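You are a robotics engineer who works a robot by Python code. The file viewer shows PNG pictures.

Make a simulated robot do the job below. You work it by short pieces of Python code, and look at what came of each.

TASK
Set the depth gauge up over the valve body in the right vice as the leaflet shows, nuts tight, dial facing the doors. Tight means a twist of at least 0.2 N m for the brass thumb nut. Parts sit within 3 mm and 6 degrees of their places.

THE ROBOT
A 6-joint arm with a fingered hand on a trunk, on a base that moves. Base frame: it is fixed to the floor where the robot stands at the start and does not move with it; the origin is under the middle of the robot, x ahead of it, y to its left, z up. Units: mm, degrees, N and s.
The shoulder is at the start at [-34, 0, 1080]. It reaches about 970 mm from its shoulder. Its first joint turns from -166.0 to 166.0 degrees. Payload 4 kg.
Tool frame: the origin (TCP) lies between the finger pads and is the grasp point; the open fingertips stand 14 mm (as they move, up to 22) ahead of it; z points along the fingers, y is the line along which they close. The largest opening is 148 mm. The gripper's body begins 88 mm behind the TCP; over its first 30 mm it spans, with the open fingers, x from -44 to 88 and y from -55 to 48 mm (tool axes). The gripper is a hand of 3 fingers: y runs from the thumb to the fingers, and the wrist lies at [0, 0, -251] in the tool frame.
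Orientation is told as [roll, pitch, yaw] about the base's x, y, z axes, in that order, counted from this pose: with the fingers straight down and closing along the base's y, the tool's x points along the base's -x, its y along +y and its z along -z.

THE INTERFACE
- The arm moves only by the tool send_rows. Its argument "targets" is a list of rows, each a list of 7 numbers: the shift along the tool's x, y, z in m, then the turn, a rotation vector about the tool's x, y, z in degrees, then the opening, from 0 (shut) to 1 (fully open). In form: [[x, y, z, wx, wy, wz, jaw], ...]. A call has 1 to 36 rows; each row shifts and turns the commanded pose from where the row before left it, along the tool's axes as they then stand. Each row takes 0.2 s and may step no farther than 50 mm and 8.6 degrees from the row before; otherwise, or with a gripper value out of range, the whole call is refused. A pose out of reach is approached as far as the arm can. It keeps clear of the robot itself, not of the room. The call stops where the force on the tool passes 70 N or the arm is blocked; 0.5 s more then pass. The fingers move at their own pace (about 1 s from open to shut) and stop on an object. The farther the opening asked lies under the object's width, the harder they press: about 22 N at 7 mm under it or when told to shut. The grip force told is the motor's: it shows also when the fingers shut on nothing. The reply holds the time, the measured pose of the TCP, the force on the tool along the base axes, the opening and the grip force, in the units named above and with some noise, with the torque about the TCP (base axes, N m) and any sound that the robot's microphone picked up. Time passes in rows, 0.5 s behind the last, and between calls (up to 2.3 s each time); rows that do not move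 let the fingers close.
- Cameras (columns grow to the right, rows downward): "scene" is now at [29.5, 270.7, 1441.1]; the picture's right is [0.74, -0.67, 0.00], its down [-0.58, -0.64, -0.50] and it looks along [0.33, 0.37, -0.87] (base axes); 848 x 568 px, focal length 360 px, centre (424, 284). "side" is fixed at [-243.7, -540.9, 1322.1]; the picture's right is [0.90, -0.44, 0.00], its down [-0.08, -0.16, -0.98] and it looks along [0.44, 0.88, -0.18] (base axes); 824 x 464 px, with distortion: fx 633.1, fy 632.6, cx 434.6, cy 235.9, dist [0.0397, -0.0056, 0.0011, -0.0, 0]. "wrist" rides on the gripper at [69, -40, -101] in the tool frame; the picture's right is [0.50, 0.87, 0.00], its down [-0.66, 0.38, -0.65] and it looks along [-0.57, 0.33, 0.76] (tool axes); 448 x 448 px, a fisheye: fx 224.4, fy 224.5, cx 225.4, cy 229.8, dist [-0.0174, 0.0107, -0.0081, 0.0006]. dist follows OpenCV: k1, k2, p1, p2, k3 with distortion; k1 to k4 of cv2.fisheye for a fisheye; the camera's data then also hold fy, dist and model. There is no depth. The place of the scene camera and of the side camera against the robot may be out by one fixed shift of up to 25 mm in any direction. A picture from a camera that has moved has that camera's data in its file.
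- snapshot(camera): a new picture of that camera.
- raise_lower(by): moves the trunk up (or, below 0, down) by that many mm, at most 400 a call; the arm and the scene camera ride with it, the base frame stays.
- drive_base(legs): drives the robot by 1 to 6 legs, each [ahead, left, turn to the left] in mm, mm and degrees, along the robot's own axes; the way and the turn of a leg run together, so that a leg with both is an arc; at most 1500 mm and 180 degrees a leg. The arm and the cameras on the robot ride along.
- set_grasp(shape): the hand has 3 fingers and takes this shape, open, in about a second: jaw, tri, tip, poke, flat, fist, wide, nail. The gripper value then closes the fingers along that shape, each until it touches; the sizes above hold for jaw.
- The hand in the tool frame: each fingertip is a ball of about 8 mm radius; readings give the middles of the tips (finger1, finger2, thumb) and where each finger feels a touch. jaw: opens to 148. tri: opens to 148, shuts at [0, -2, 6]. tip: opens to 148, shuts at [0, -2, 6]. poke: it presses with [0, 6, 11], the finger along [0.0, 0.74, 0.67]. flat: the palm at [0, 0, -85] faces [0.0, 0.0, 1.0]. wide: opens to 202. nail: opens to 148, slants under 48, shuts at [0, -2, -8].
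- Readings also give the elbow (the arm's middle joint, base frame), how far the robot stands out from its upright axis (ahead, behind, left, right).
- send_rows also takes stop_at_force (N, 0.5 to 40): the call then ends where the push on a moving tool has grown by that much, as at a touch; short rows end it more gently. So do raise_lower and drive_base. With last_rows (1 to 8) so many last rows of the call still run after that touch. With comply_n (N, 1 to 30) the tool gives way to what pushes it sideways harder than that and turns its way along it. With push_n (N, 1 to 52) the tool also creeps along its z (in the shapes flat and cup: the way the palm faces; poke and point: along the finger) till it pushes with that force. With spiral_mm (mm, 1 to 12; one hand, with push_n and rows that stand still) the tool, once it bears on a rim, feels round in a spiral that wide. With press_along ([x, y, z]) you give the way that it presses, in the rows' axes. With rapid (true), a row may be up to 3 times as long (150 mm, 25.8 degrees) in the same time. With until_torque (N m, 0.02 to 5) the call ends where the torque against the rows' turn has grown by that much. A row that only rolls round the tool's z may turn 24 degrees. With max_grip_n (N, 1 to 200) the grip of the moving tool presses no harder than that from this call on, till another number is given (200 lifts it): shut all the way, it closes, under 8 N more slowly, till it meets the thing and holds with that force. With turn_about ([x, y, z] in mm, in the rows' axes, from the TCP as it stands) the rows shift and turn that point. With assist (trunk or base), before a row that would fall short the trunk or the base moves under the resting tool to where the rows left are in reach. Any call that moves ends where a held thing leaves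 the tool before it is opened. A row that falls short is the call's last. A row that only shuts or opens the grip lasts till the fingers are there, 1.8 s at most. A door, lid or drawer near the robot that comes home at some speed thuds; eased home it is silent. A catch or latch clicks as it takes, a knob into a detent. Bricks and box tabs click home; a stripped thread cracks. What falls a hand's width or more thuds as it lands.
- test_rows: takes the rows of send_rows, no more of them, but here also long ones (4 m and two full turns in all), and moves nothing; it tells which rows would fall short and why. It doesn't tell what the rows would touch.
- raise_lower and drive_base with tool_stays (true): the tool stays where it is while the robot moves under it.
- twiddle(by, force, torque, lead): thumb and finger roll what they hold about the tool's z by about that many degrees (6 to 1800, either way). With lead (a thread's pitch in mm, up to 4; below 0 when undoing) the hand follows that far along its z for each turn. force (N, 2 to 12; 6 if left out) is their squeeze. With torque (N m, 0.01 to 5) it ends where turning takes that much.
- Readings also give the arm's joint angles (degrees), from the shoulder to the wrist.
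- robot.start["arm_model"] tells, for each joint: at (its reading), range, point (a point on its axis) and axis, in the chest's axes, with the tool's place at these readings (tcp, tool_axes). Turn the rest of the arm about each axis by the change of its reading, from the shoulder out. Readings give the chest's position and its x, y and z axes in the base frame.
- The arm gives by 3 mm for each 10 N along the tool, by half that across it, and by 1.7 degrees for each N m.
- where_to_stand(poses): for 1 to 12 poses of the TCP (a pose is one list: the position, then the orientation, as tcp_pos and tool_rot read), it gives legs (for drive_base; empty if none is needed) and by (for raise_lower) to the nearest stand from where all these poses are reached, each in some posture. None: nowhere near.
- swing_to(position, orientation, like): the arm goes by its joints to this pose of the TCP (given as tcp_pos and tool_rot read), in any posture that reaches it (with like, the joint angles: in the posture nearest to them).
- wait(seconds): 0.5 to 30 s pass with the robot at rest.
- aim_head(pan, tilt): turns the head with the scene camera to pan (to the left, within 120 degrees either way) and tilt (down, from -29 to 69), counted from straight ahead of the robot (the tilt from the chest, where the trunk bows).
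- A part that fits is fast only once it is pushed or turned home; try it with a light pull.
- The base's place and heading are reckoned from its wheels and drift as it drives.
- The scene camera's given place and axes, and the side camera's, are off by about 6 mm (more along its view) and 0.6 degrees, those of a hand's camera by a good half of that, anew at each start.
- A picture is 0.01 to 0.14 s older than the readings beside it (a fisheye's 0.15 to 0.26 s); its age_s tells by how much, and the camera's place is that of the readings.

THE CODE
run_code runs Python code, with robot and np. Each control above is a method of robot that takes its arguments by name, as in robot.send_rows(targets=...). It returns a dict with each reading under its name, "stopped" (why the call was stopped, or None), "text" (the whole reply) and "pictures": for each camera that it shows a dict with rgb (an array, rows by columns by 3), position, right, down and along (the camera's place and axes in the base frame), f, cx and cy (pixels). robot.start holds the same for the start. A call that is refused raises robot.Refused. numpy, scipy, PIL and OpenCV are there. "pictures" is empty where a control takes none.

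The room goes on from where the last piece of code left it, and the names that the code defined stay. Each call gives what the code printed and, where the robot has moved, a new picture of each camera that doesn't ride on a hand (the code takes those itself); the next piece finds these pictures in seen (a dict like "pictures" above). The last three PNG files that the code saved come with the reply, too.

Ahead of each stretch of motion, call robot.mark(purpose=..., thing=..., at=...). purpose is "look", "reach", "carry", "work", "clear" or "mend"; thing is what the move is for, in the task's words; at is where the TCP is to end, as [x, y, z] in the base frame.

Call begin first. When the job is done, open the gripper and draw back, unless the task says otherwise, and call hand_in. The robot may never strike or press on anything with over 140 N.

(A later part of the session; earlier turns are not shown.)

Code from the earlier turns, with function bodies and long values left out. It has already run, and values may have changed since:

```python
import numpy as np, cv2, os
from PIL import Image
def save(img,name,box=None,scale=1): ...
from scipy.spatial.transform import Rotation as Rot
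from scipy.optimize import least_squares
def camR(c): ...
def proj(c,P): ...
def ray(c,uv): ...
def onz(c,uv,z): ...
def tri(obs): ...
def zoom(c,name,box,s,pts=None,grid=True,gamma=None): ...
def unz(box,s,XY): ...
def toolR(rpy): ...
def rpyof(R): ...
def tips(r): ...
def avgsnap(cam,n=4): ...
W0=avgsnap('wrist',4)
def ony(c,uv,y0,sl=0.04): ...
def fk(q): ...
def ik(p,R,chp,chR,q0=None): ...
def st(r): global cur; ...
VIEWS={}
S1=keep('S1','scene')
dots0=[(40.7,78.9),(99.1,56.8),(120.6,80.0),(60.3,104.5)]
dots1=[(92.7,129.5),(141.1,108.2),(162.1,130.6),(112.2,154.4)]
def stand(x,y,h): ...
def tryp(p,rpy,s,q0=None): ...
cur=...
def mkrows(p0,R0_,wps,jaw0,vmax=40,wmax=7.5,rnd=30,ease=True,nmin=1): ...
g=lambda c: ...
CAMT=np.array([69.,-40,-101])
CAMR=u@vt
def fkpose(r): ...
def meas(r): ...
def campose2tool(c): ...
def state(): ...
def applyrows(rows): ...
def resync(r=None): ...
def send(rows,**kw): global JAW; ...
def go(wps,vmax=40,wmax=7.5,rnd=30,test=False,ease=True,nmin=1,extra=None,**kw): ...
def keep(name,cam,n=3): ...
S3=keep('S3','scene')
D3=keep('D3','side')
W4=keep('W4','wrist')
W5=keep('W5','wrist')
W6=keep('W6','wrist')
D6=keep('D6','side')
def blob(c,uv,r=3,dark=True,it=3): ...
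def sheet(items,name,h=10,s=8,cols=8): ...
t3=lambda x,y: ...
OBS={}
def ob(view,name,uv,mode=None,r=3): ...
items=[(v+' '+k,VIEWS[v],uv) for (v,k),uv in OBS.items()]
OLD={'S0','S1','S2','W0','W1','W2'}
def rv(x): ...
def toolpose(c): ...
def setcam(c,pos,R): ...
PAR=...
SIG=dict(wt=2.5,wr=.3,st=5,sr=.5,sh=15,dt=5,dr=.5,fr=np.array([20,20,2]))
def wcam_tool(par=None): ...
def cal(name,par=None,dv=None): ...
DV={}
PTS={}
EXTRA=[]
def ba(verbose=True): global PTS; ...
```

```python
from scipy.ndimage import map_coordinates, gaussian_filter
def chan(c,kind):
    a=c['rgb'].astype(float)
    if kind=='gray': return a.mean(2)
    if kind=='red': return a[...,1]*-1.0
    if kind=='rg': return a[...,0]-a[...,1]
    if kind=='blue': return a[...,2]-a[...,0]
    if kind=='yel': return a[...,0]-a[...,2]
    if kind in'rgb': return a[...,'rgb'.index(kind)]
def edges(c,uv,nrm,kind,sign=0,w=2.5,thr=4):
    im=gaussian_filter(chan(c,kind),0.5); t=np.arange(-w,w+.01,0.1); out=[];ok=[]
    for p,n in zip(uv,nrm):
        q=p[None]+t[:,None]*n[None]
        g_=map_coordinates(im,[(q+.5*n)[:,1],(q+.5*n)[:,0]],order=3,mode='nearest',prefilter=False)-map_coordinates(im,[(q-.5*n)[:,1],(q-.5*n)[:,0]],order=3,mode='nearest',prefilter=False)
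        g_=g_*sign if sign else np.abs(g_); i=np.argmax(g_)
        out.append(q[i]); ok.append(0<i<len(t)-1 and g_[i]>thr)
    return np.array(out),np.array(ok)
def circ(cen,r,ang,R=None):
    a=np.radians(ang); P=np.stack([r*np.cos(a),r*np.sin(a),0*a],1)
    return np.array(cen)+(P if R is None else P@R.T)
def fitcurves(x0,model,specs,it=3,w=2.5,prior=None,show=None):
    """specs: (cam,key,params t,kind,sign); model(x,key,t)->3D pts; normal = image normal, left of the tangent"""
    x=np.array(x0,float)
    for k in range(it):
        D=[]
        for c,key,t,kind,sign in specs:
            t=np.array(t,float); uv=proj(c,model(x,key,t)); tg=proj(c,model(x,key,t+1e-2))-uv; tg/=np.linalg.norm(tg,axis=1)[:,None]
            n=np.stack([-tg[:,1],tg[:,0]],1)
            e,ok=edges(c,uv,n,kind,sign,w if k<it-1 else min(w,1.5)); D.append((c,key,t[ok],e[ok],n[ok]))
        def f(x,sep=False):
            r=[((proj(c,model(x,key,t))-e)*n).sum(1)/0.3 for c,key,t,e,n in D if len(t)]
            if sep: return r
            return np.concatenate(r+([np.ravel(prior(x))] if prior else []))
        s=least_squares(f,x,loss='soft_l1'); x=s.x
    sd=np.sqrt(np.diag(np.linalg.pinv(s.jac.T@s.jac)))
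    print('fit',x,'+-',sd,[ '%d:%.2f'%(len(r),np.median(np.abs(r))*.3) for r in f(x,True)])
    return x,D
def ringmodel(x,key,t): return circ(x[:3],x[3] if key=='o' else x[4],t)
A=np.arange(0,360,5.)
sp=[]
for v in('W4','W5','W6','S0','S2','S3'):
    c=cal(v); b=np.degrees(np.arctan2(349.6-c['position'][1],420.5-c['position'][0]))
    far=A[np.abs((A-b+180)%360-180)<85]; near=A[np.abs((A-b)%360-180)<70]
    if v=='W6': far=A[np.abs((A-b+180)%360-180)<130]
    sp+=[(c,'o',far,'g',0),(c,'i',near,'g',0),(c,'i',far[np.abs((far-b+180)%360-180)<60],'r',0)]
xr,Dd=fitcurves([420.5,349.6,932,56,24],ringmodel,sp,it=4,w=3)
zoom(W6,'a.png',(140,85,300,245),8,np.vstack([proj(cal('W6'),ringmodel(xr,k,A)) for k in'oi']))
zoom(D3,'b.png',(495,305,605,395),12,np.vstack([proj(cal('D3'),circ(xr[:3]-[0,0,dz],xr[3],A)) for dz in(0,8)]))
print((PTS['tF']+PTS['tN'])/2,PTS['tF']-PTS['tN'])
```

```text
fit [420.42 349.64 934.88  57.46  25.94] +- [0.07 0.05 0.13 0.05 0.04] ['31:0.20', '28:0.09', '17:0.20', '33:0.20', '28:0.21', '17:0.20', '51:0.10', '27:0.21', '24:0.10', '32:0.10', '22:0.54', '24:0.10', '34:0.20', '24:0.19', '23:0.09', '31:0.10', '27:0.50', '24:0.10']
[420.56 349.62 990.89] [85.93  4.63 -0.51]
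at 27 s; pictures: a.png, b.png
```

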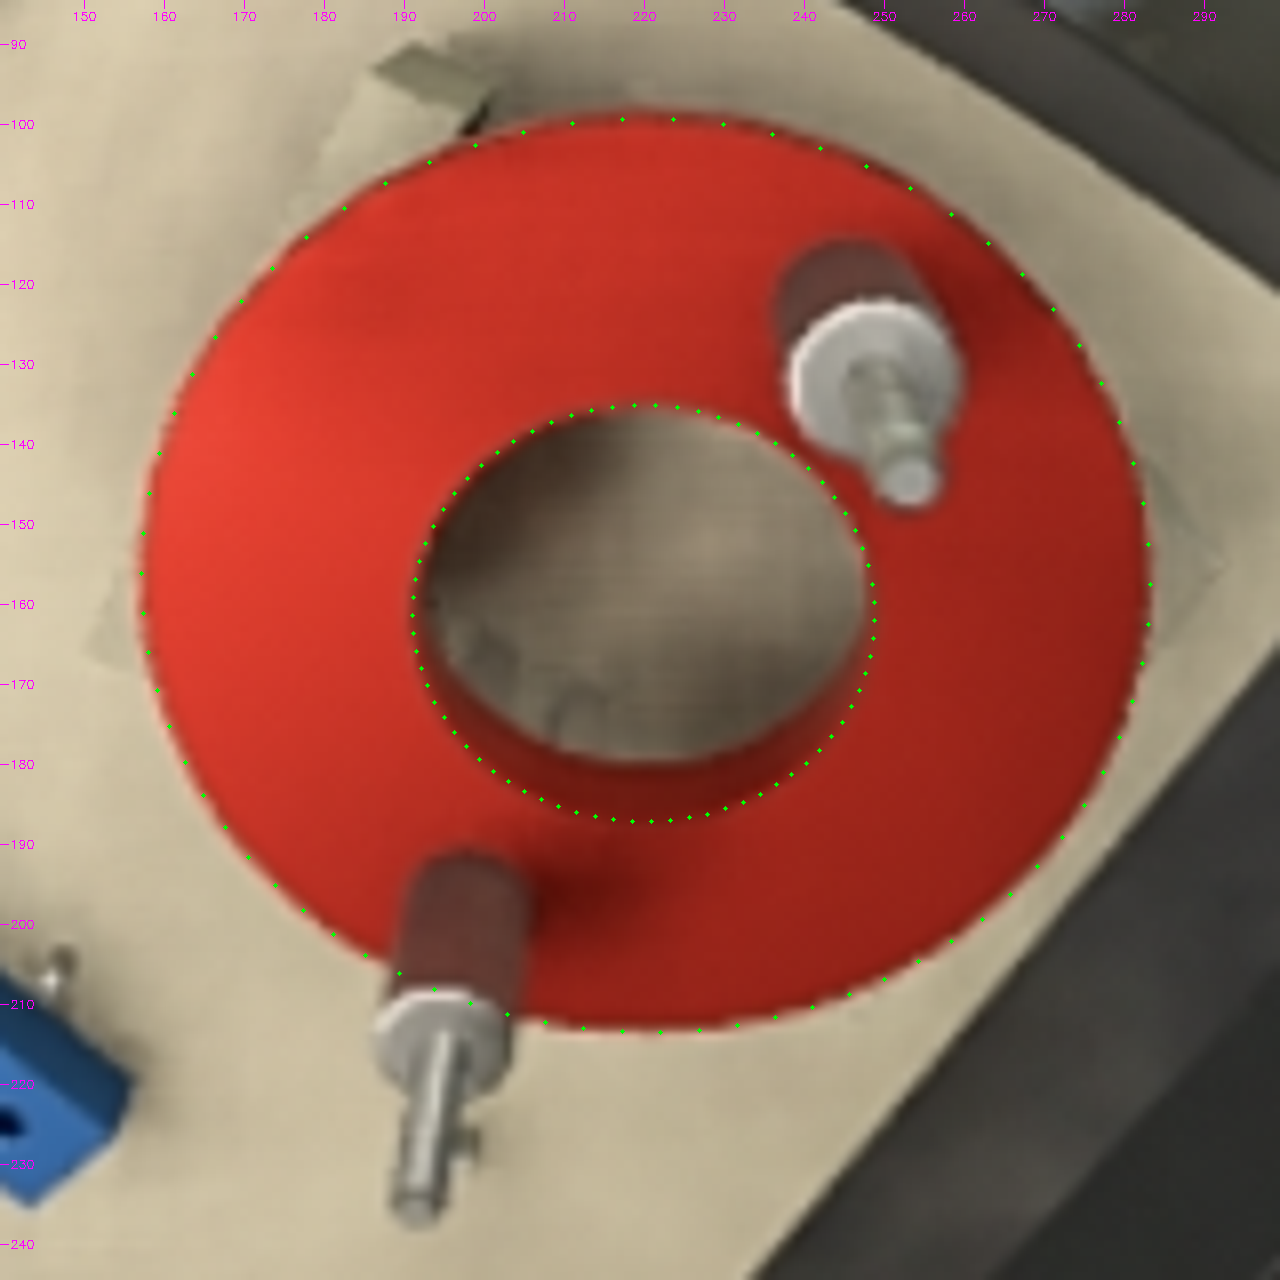

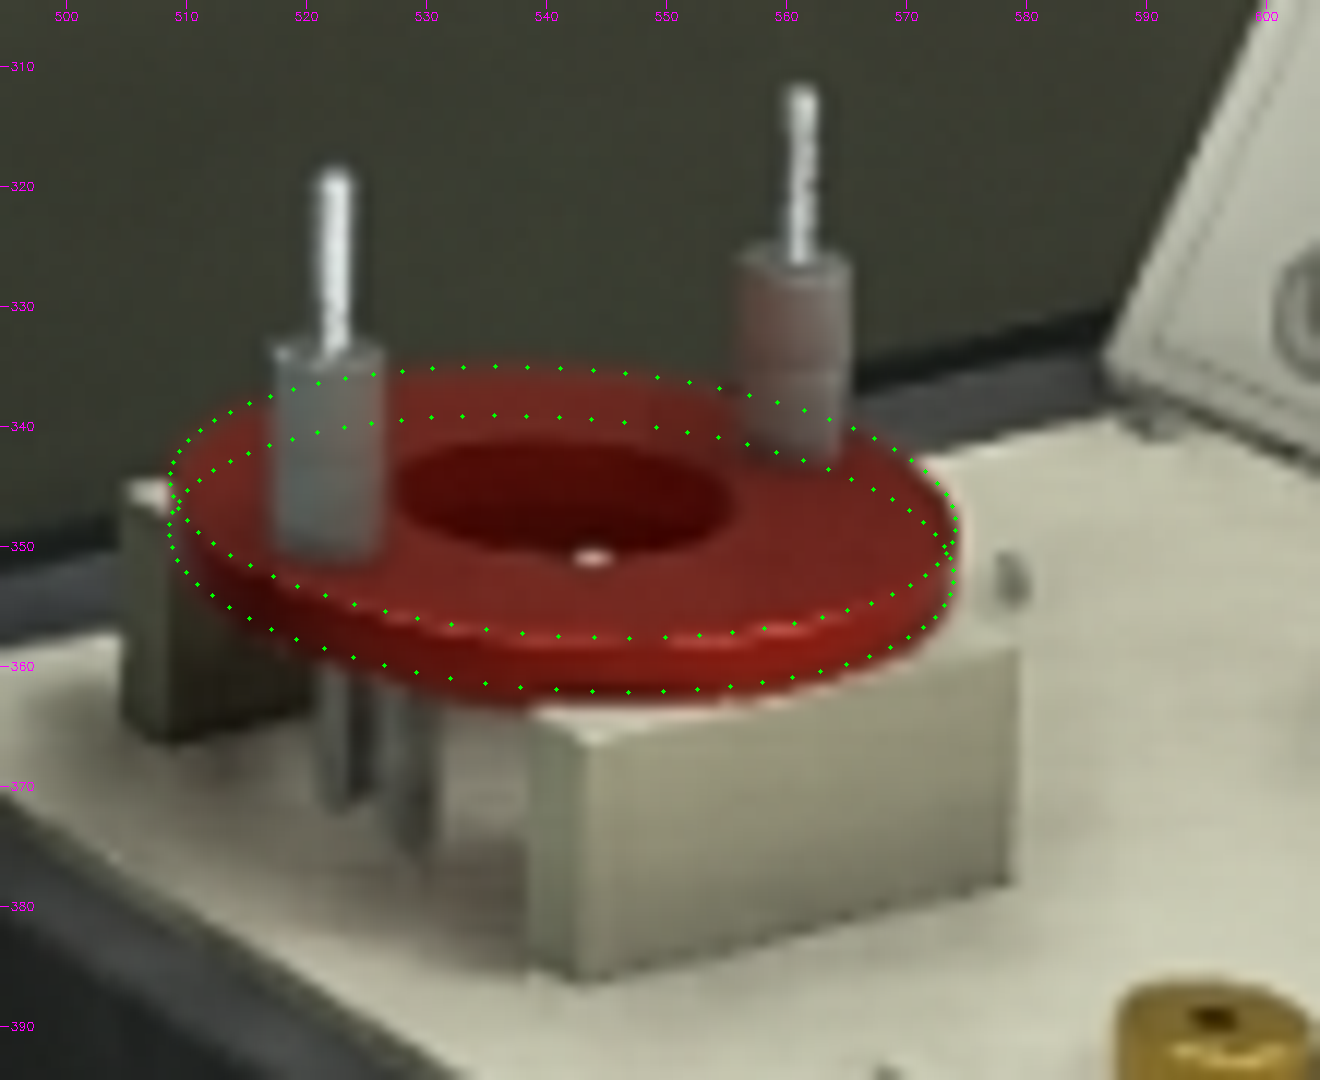

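```python
Rr=rv([0,0,3.08]); rc=np.array([420.45,349.6,935])
loc=lambda P:Rr.T@(P-rc)
for v,uv in [('W6',(149.5,165)),('W6',(291.5,156)),('D3',(543.5,366)),('D3',(579,358.5)),('D3',(538.5,363.8)),('D3',(504.5,345.5)),('W5',t3(752,364)),('W5',t3(660,505))]:
    print(v,uv,loc(onz(cal(v),uv,925)))
print('block foot',[loc(onz(cal('D3'),(543.5,386.5),z)) for z in(885,887,889)])
for z in (889,893,897): print(z,'pins',loc(onz(cal('W6'),(201,166),z)),loc(onz(cal('W6'),(212.5,173),z)),loc(onz(cal('D3'),(523.3,371),z)),loc(onz(cal('D3'),(528.6,375),z)))
zoom(W6,'a.png',(180,130,260,195),14,gamma=0.8)
```

```text
W6 (149.5, 165) [ 38.81 -57.63 -10.  ]
W6 (291.5, 156) [-38.35  56.22 -10.  ]
D3 (543.5, 366) [-39.81 -57.96 -10.  ]
D3 (579, 358.5) [ 35.43 -59.95 -10.  ]
D3 (538.5, 363.8) [-41.14 -46.16 -10.  ]
D3 (504.5, 345.5) [-41.    54.49 -10.  ]
W5 (250.33333333333334, 121.0) [-40.75 -55.72 -10.  ]
W5 (219.66666666666666, 168.0) [ 34.34 -55.18 -10.  ]
block foot [array([-33.8 , -51.91, -50.  ]), array([-36.7 , -55.53, -48.  ]), array([-39.6 , -59.14, -46.  ])]
889 pins [ 32.45  -7.   -46.  ] [ 33.9    8.64 -46.  ] [-29.44  11.47 -46.  ] [-32.05  -7.66 -46.  ]
893 pins [ 30.62  -7.53 -42.  ] [ 32.05   7.84 -42.  ] [-35.33   3.61 -42.  ] [-37.92 -15.35 -42.  ]
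897 pins [ 28.8   -8.05 -38.  ] [ 30.2    7.05 -38.  ] [-41.22  -4.26 -38.  ] [-43.78 -23.05 -38.  ]
at 27 s; pictures: a.png
```

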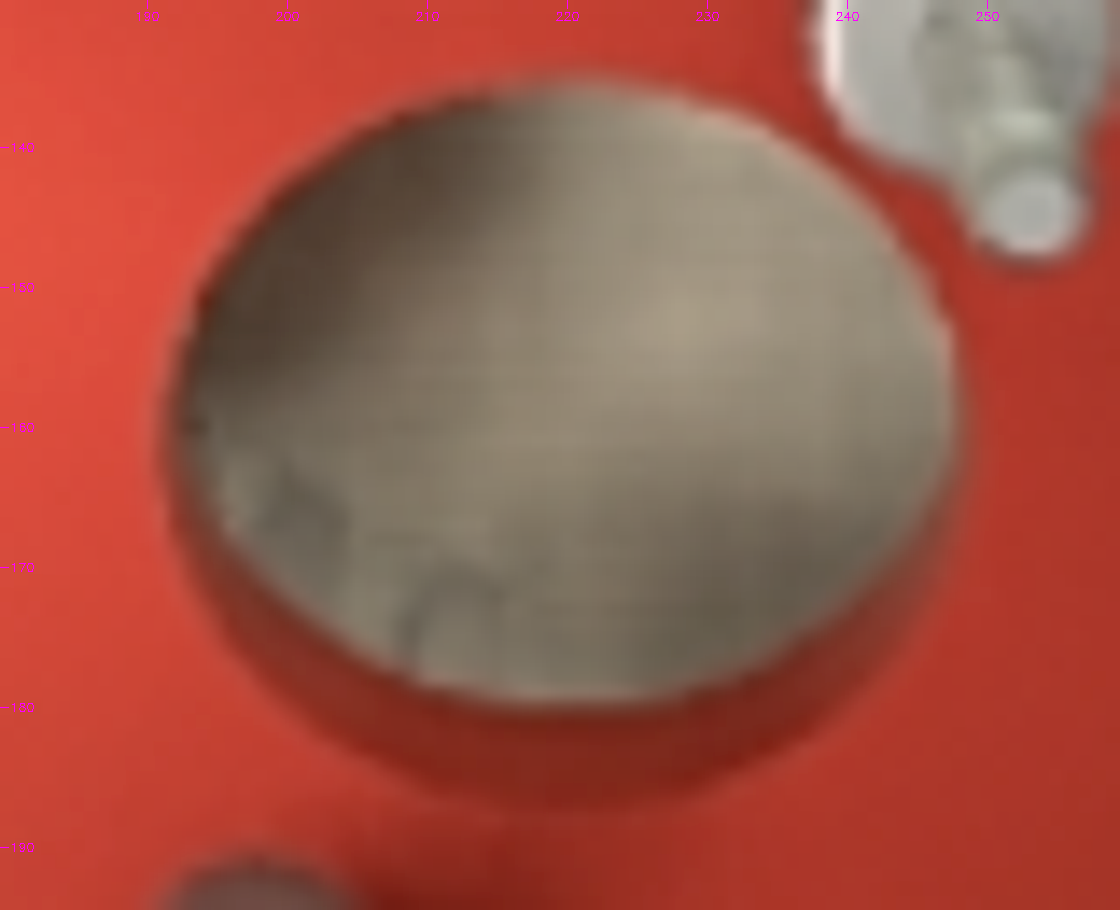

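```python
robot.mark(purpose='reach',thing='red ring',at=[420.4,349.6,942])
go([([420.0,348.8,985],[0,0,3.08],0.95),([420.0,348.8,955],[0,0,3.08],0.88)],vmax=25)
W7=keep('W7','wrist'); D7=keep('D7','side')
ft=np.array(cur['fingertips']); print(np.hypot(ft[:,0],ft[:,1]),tips(cur), toolpose(W7)[0])
c=cal('W7'); sp=[(c,'o',A,'g',0),(c,'i',A,'r',0)]
xr7,_=fitcurves(xr,ringmodel,sp,it=3,w=3,prior=lambda x:(x[3:]-xr[3:])/0.02)
zoom(W7,'a.png',(0,0,448,448),3,np.vstack([proj(c,ringmodel(xr,k,A)) for k in'oi']+[proj(wcam_tool(),ft)]))
```

```text
clock: 28.4 | stopped: None | tcp_pos: [420.9, 349.4, 954.6] | tool_rot: [-0.2, -0.2, 3.1] | force: [0.1, -1.0, -0.3] | ft_torque: [0.0, 0.01, 0.01] | width: 130.7 | gripper_force: 0.1 | fingertips: [[58.7, 33.6, 6.7], [-58.8, 33.3, 6.5], [0.3, -70.8, 6.3]] | joint angles: [90.3, 26.1, 0.0, 125.0, 7.5, 28.8, -103.9]
   joints allow a turn about the tool's z of : [270.0, -70.0]
   cmd [420.  348.8 955. ] [0.   0.   3.08] meas-cmd [ 0.9  0.6 -0.4]
[67.64 67.57 70.8 ] [[360.49 379.75 947.58]
 [477.84 385.81 948.19]
 [424.45 278.67 948.55]] [421.19 349.81 954.07]
fit [420.26 349.98 934.31  57.47  25.87] +- [0.06 0.05 0.1  0.02 0.04] ['62:0.18', '64:0.16']
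at 28 s; pictures: scene, side, a.png
```

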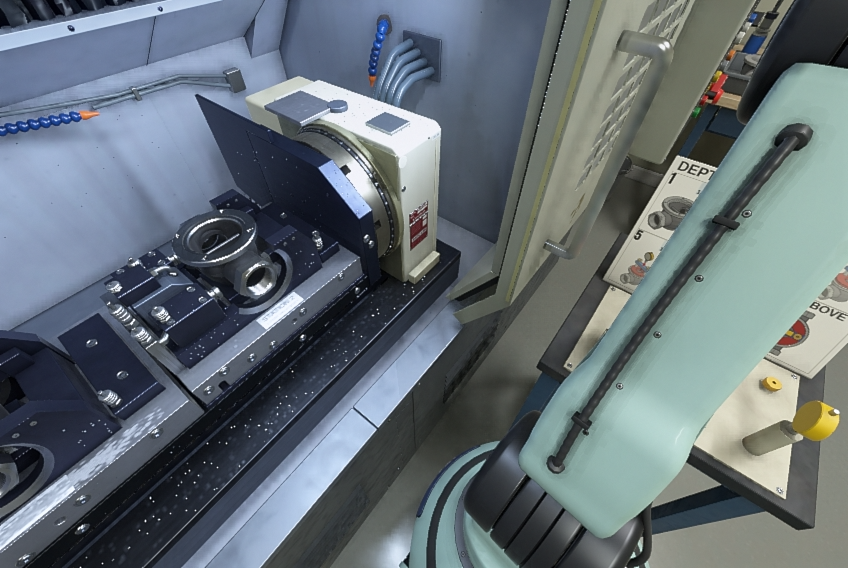

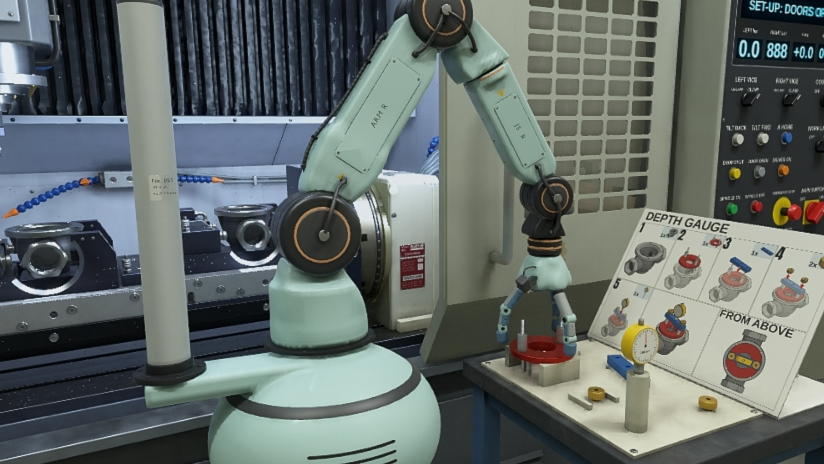

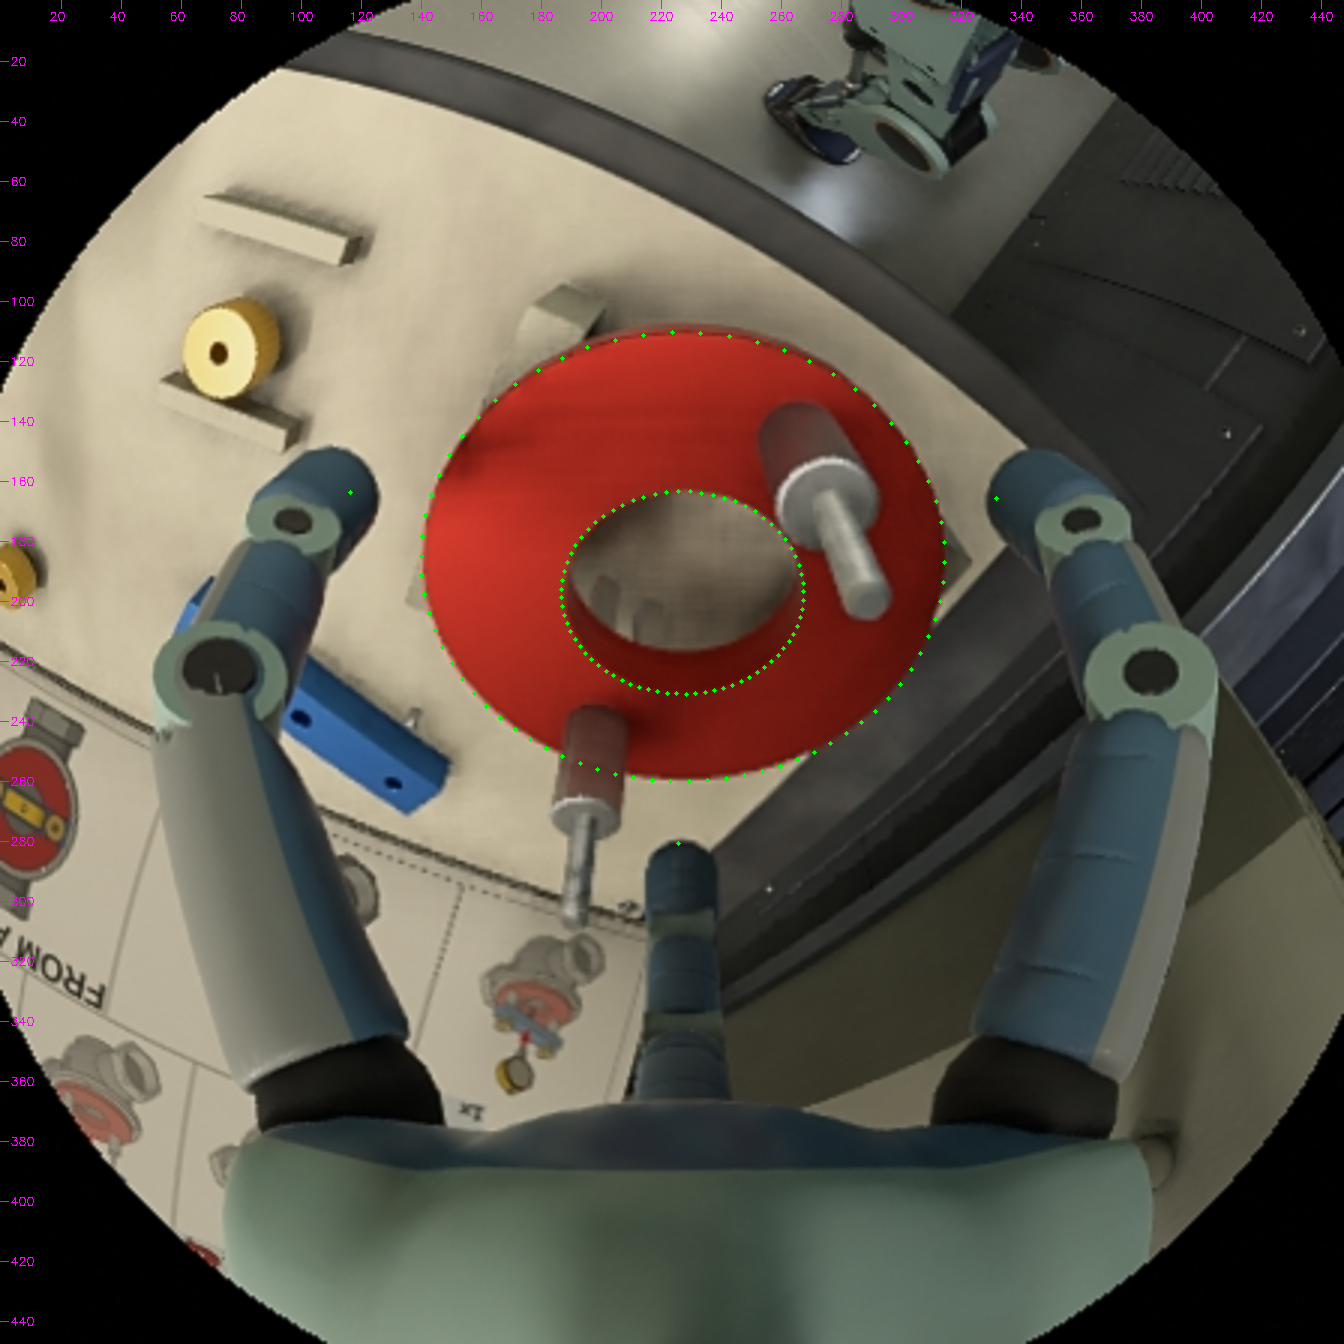

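```python
W7b=keep('W7b','wrist'); print(W7b['position'],W7['position'],W7b['age_s'])
c=cal('W7b')
zoom(W7b,'a.png',(40,110,410,330),3.5,proj(wcam_tool(),ft))
```

```text
[ 354.2  306.8 1054.3] [ 354.2  306.8 1054.3] 0.216
at 28 s; pictures: a.png
```

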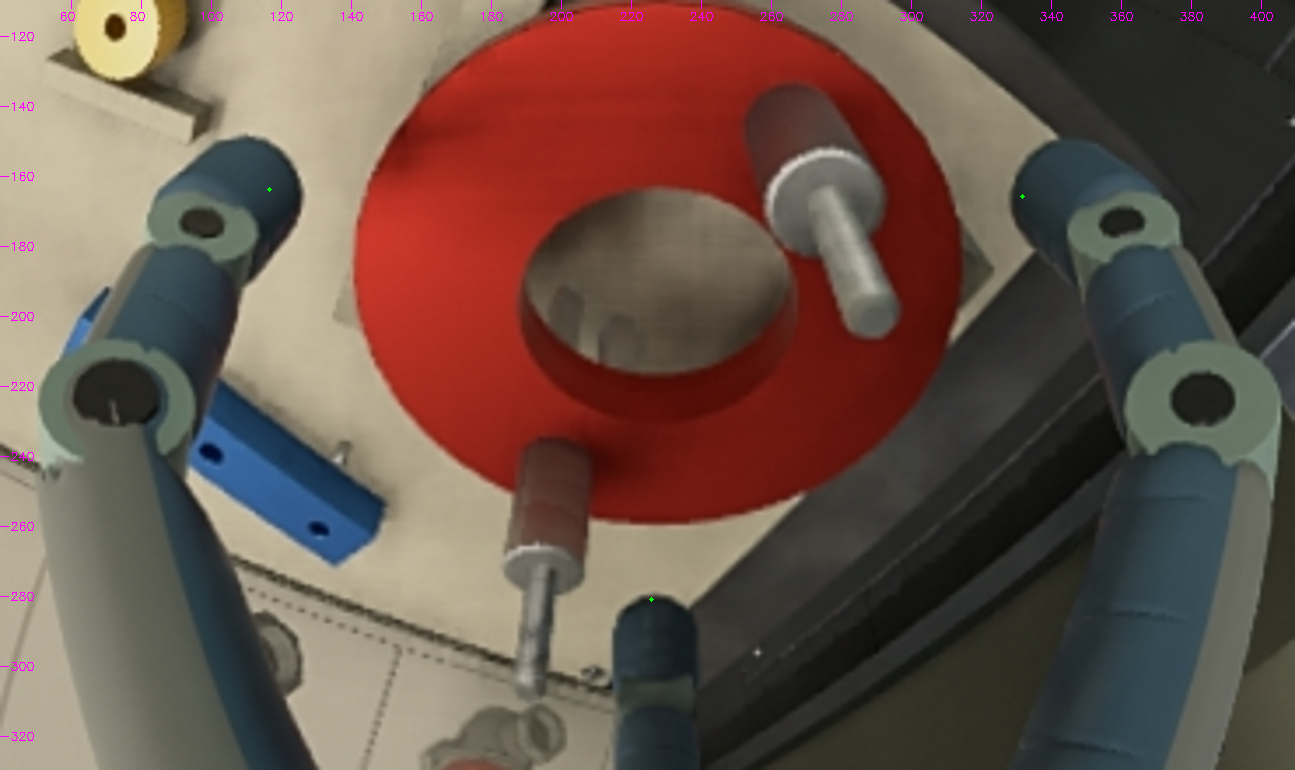

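```python
r=st(robot.wait(seconds=0.5)); ft=np.array(cur['fingertips']); print(np.hypot(ft[:,0],ft[:,1]))
W7b=keep('W7b','wrist'); print(W7b['position'],W7['position'],W7b['age_s'])
c=cal('W7b'); sp=[(c,'o',A,'g',0),(c,'i',A,'r',0)]
xr7,_=fitcurves(xr,ringmodel,sp,it=3,w=3,prior=lambda x:(x[3:]-xr[3:])/0.02)
zoom(W7b,'a.png',(40,110,410,330),3.5,proj(wcam_tool(),ft))
```

```text
clock: 28.9 | stopped: None | tcp_pos: [421.1, 349.3, 954.7] | tool_rot: [-0.2, -0.3, 3.1] | force: [0.1, -0.6, 0.1] | ft_torque: [0.01, 0.0, 0.01] | width: 127.8 | gripper_force: 0.1 | fingertips: [[62.3, 36.2, 5.0], [-63.2, 36.9, 5.4], [-0.5, -72.3, 6.2]] | joint angles: [90.3, 26.1, 0.0, 125.1, 7.5, 28.8, -103.9]
[72.05 73.18 72.3 ]
[ 354.4  306.7 1054.4] [ 354.2  306.8 1054.3] 0.224
fit [419.97 350.13 935.34  57.47  25.9 ] +- [0.06 0.05 0.09 0.02 0.04] ['62:0.13', '63:0.21']
at 29 s; pictures: scene, side, a.png
```

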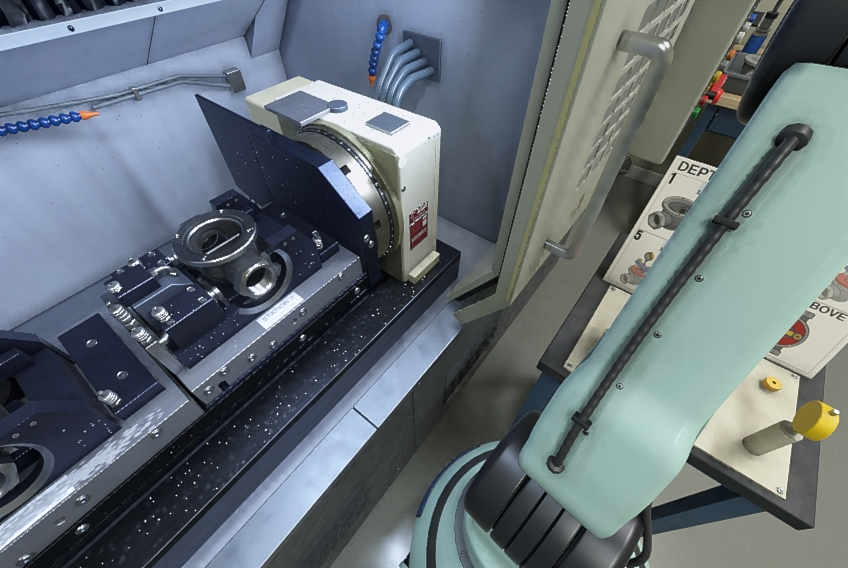

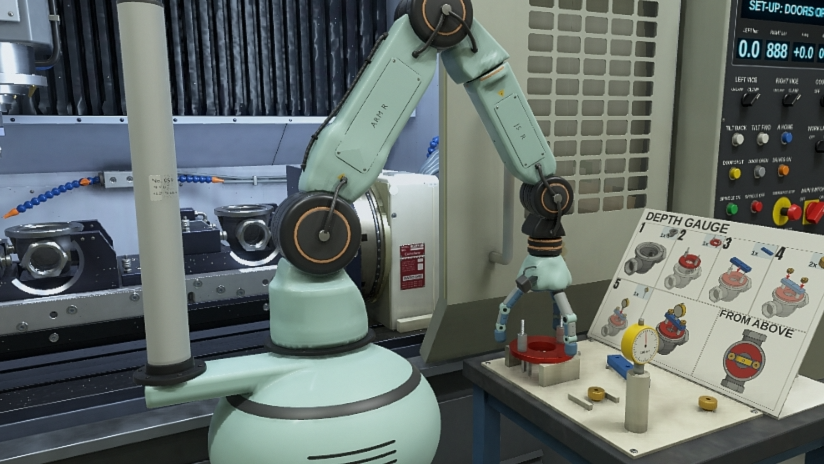

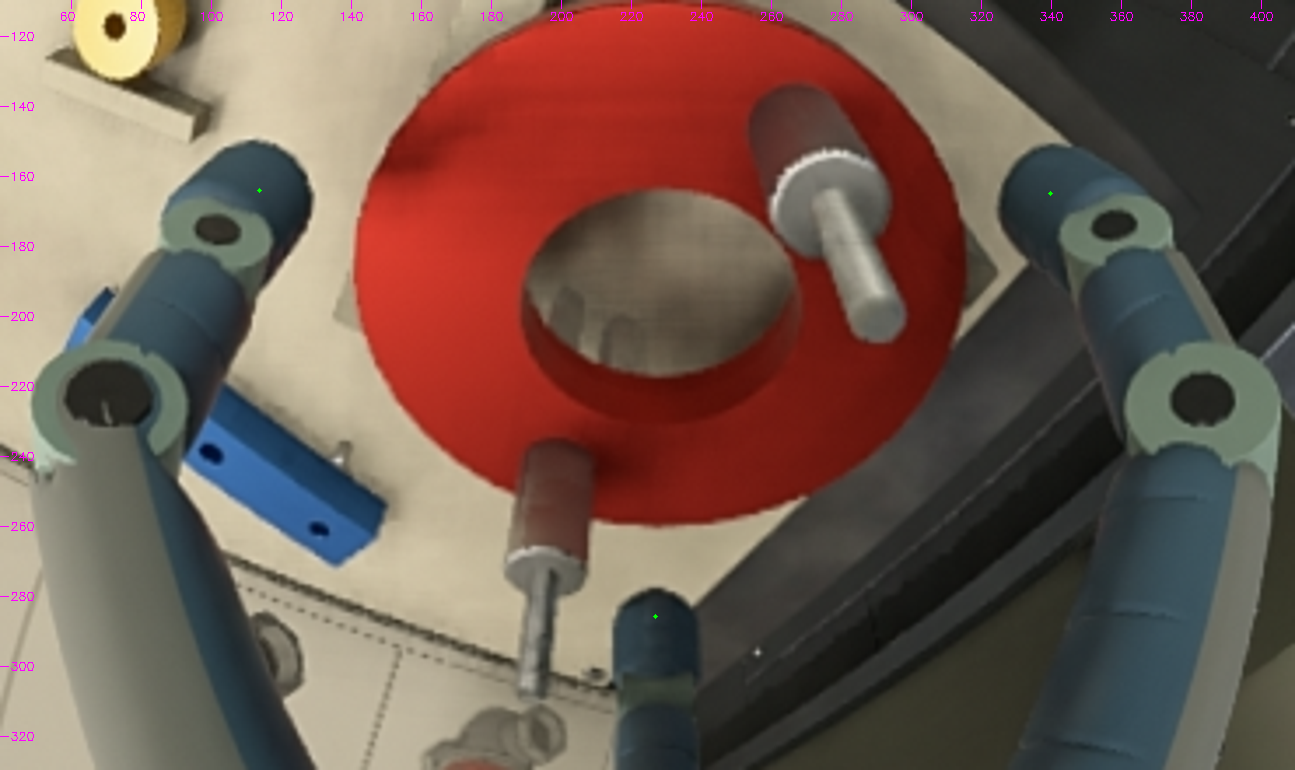

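```python
still=lambda n,j:[[0,0,0,0,0,0,float(j)] for i in range(n)]
go([([419.4,349.2,937.2],[0.1,0.15,3.08],0.88)],vmax=10,extra=still(1,0.88)+still(1,0.82)+still(3,0.68))
print(cur['text'])
W8=keep('W8','wrist'); D8=keep('D8','side')
ft=np.array(cur['fingertips']); print(np.hypot(ft[:,0],ft[:,1]),tips(cur))
zoom(W8,'a.png',(40,80,410,330),3.5,proj(wcam_tool(),ft))
zoom(D8,'b.png',(485,290,595,390),11)
```

```text
clock: 30.7 | stopped: None | tcp_pos: [419.5, 349.2, 936.5] | tool_rot: [0.1, 0.1, 3.1] | force: [-0.2, -1.4, -0.2] | ft_torque: [-0.07, 0.02, 0.02] | width: 114.1 | gripper_force: 22.5 | fingertips: [[54.4, 31.4, 6.6], [-51.9, 30.6, 7.6], [0.2, -63.6, 8.0]] | joint angles: [90.3, 28.6, 0.0, 125.2, 8.7, 26.6, -105.1]
   mean force : [-0.25, -0.28, 0.29]
   touch : [[49.9, 30.0, 7.0], [-47.5, 27.2, 8.7], [1.1, -59.5, 5.0]]
   joints allow a turn about the tool's z of : [270.0, -60.0]
   cmd [419.4 349.2 937.2] [0.1  0.15 3.08] meas-cmd [ 0.1  0.  -0.7]
clock: 30.7
tcp_pos: [419.5, 349.2, 936.5]
tool_rot: [0.1, 0.1, 3.1]
force: [-0.2, -1.4, -0.2]
mean force: [-0.25, -0.28, 0.29]
ft_torque: [-0.07, 0.02, 0.02]
width: 114.1
gripper_force: 22.5
shape: jaw
fingertips: [[54.4, 31.4, 6.6], [-51.9, 30.6, 7.6], [0.2, -63.6, 8.0]]
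touch: [[49.9, 30.0, 7.0], [-47.5, 27.2, 8.7], [1.1, -59.5, 5.0]]
joint angles: [90.3, 28.6, 0.0, 125.2, 8.7, 26.6, -105.1]
elbow: [235.0, 380.4, 1480.1]
joints allow a turn about the tool's z of: [270.0, -60.0]
trunk travel left (down, up): [-317.0, -1.0]
robot x, y, heading: [18.8, 381.9, 86.2]
stands out: [260.0, 260.0, 354.0, 468.0]
chest position: [20.5, 347.3, 1171.2]
chest axes: [[0.0683, 0.9955, -0.0656], [-0.9977, 0.0684, 0.0], [0.0044, 0.0654, 0.9978]]
head pan, tilt: [-45.0, 50.1]
[62.81 60.25 63.6 ] [[363.47 377.62 930.05]
 [469.66 382.57 928.86]
 [422.72 285.7  928.39]]
at 31 s; pictures: scene, side, a.png, b.png
```

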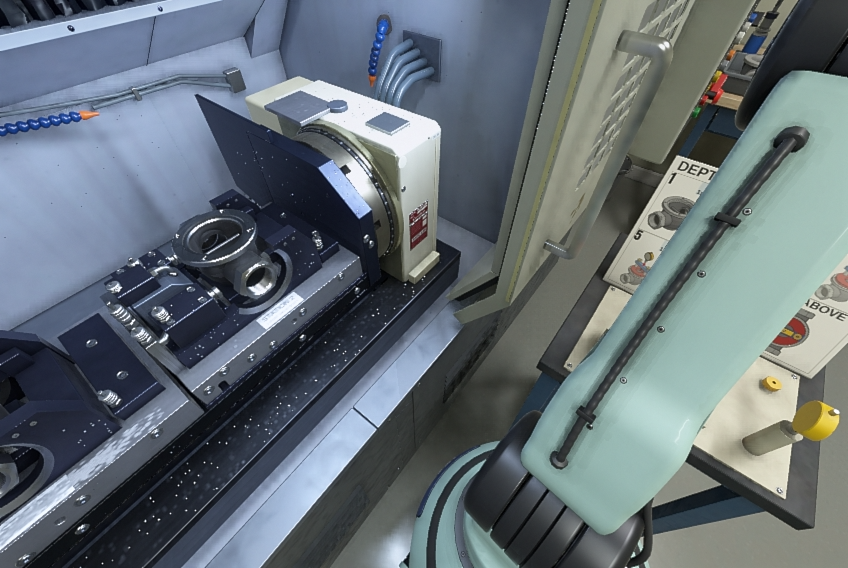

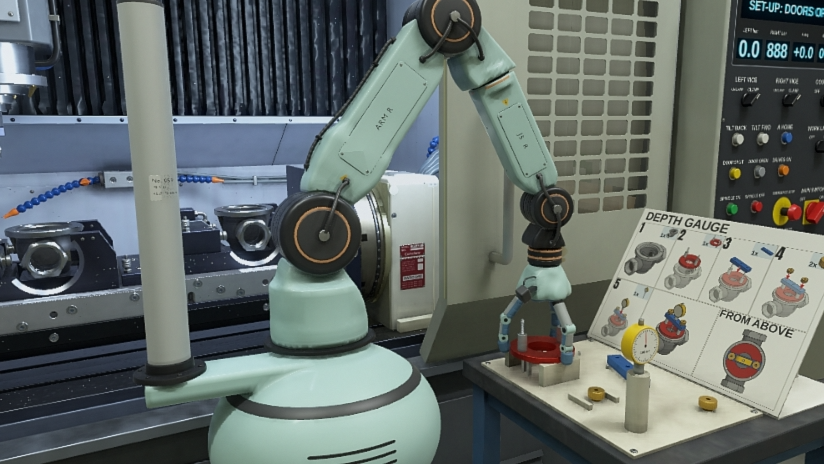

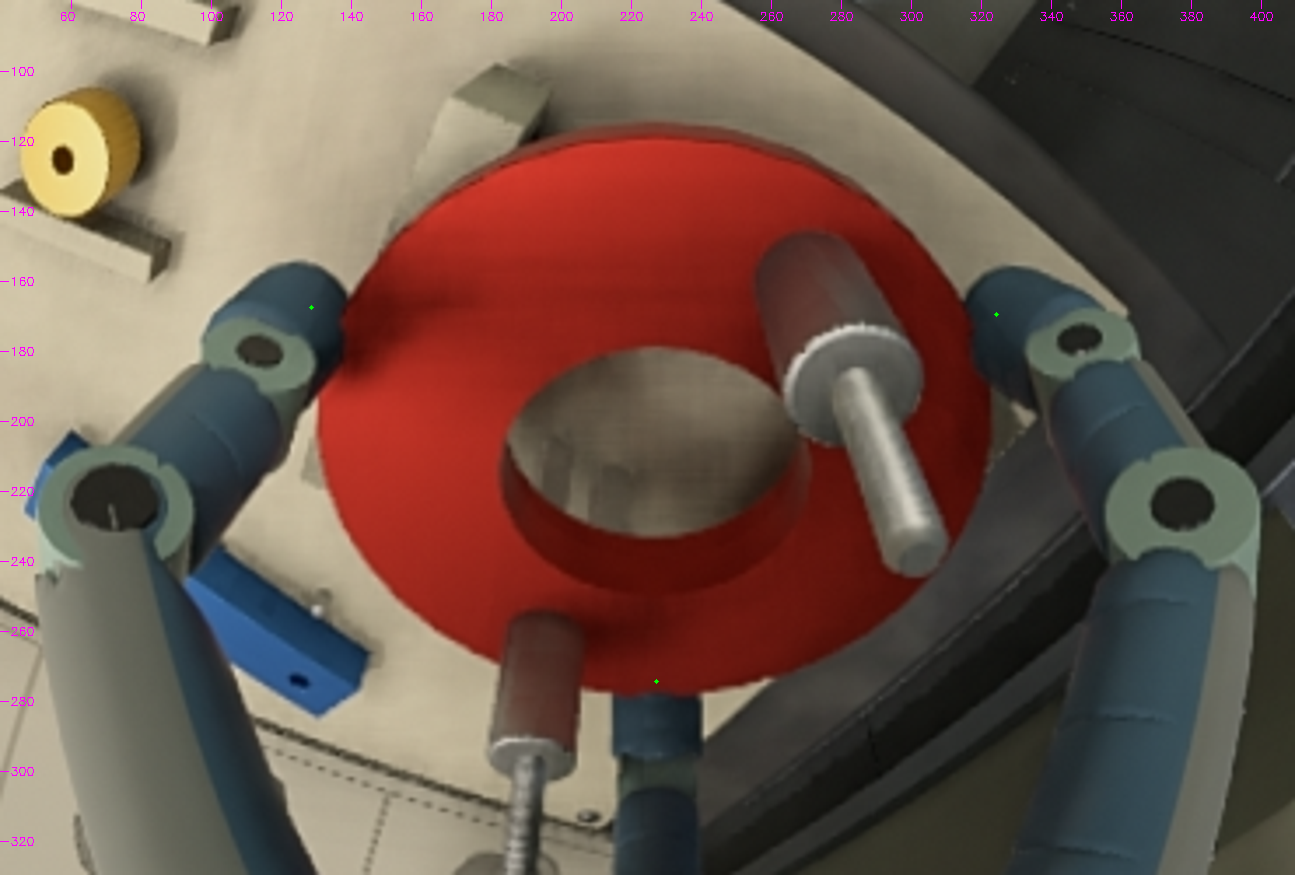

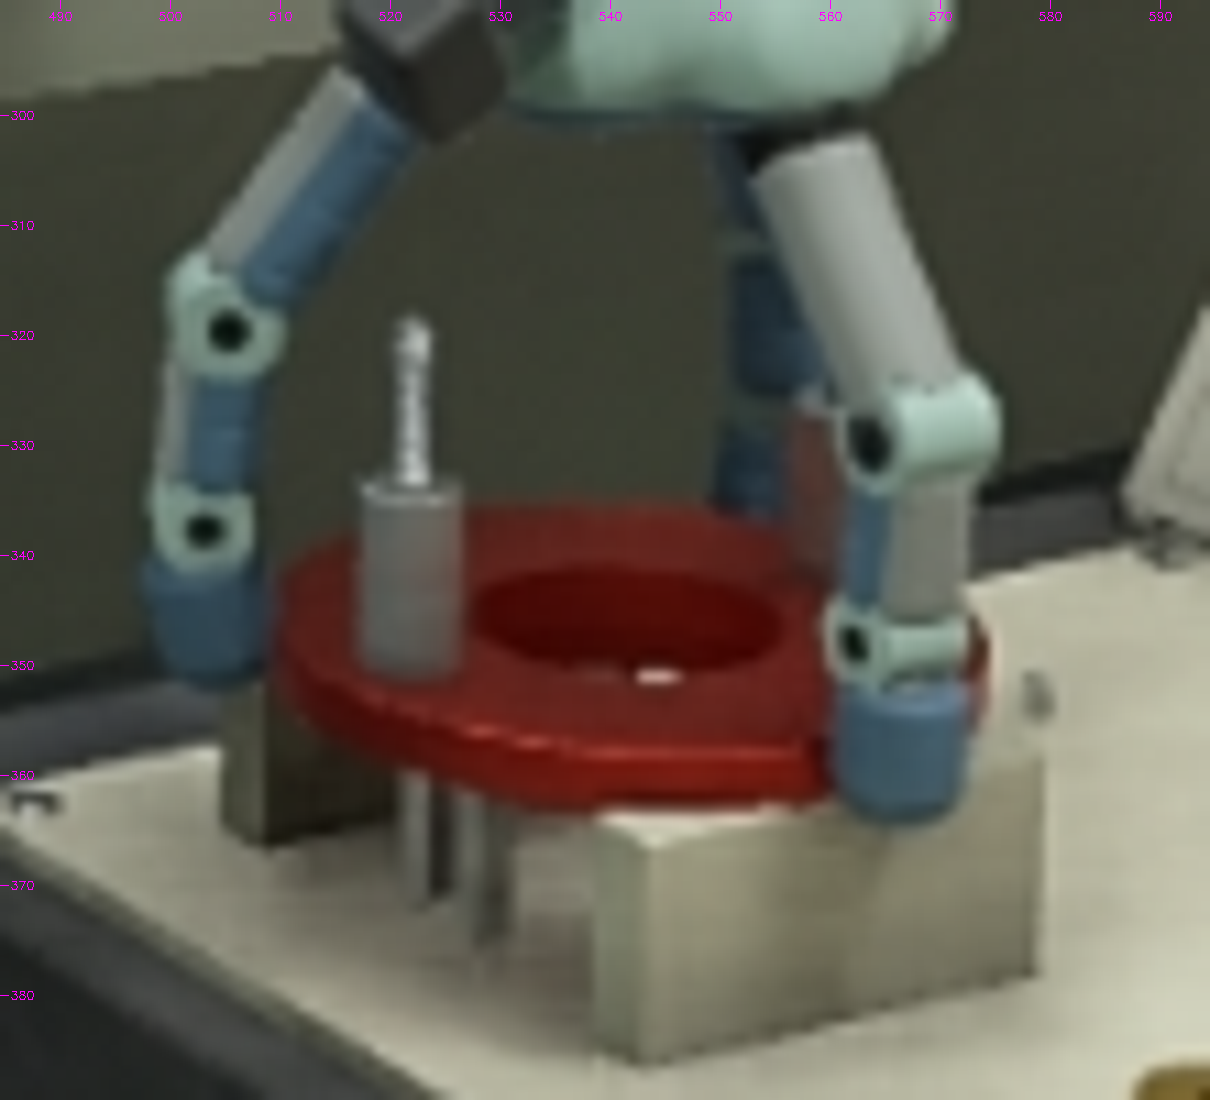

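```python
cS3,cS1,cS0,cD=cal('S3'),cal('S1'),cal('S0'),cal('D3')
print('door corner',tri([(cS3,(511,303)),(cS0,(434,208)),(cD,(447,304))]))
print('handle',tri([(cS3,(571,252)),(cS0,(510,149)),(cD,(507,259))]))
zoom(S3,'a.png',(150,60,480,330),4)
zoom(S1,'b.png',(100,0,480,260),3.5)
fc=np.mean([PTS['d%d'%i] for i in range(4)],0); print(fc)
def flmodel(x,key,t): return circ(x[:3]-[0,0,{'o':0,'i':0,'ob':x[5]}[key]],x[{'o':3,'i':4,'ob':3}[key]],t)
sp=[]
for c in (cS0,cS1,cS3):
    b=np.degrees(np.arctan2(fc[1]-c['position'][1],fc[0]-c['position'][0]))
    far=A[np.abs((A-b+180)%360-180)<80]; near=A[np.abs((A-b)%360-180)<70]
    sp+=[(c,'o',far,'gray',0),(c,'i',far,'gray',0),(c,'ob',near,'gray',0)]
xf,_=fitcurves([*fc,68,48,10],flmodel,sp,it=3,w=2)
zoom(S3,'c.png',(160,190,300,320),9,np.vstack([proj(cS3,flmodel(xf,k,A)) for k in('o','i')]))
```

```text
door corner (array([349.72, 580.85, 961.5 ]), [array([-1.5,  1.3]), array([ 1.1, -0.3]), array([ 0.7, -0.9])])
handle (array([ 463.83,  534.8 , 1053.76]), [array([-0.4,  0.7]), array([-0.5, -0.1]), array([ 0.8, -0.6])])
[  17.43 1001.55 1129.56]
fit [  18.4   997.39 1130.54   66.62   48.61   11.19] +- [0.08 0.39 0.23 0.18 0.17 0.26] ['31:0.12', '20:0.91', '27:0.17', '31:0.12', '19:0.35', '24:0.27', '29:0.15', '14:0.31', '22:0.15']
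at 31 s; pictures: a.png, b.png, c.png
```

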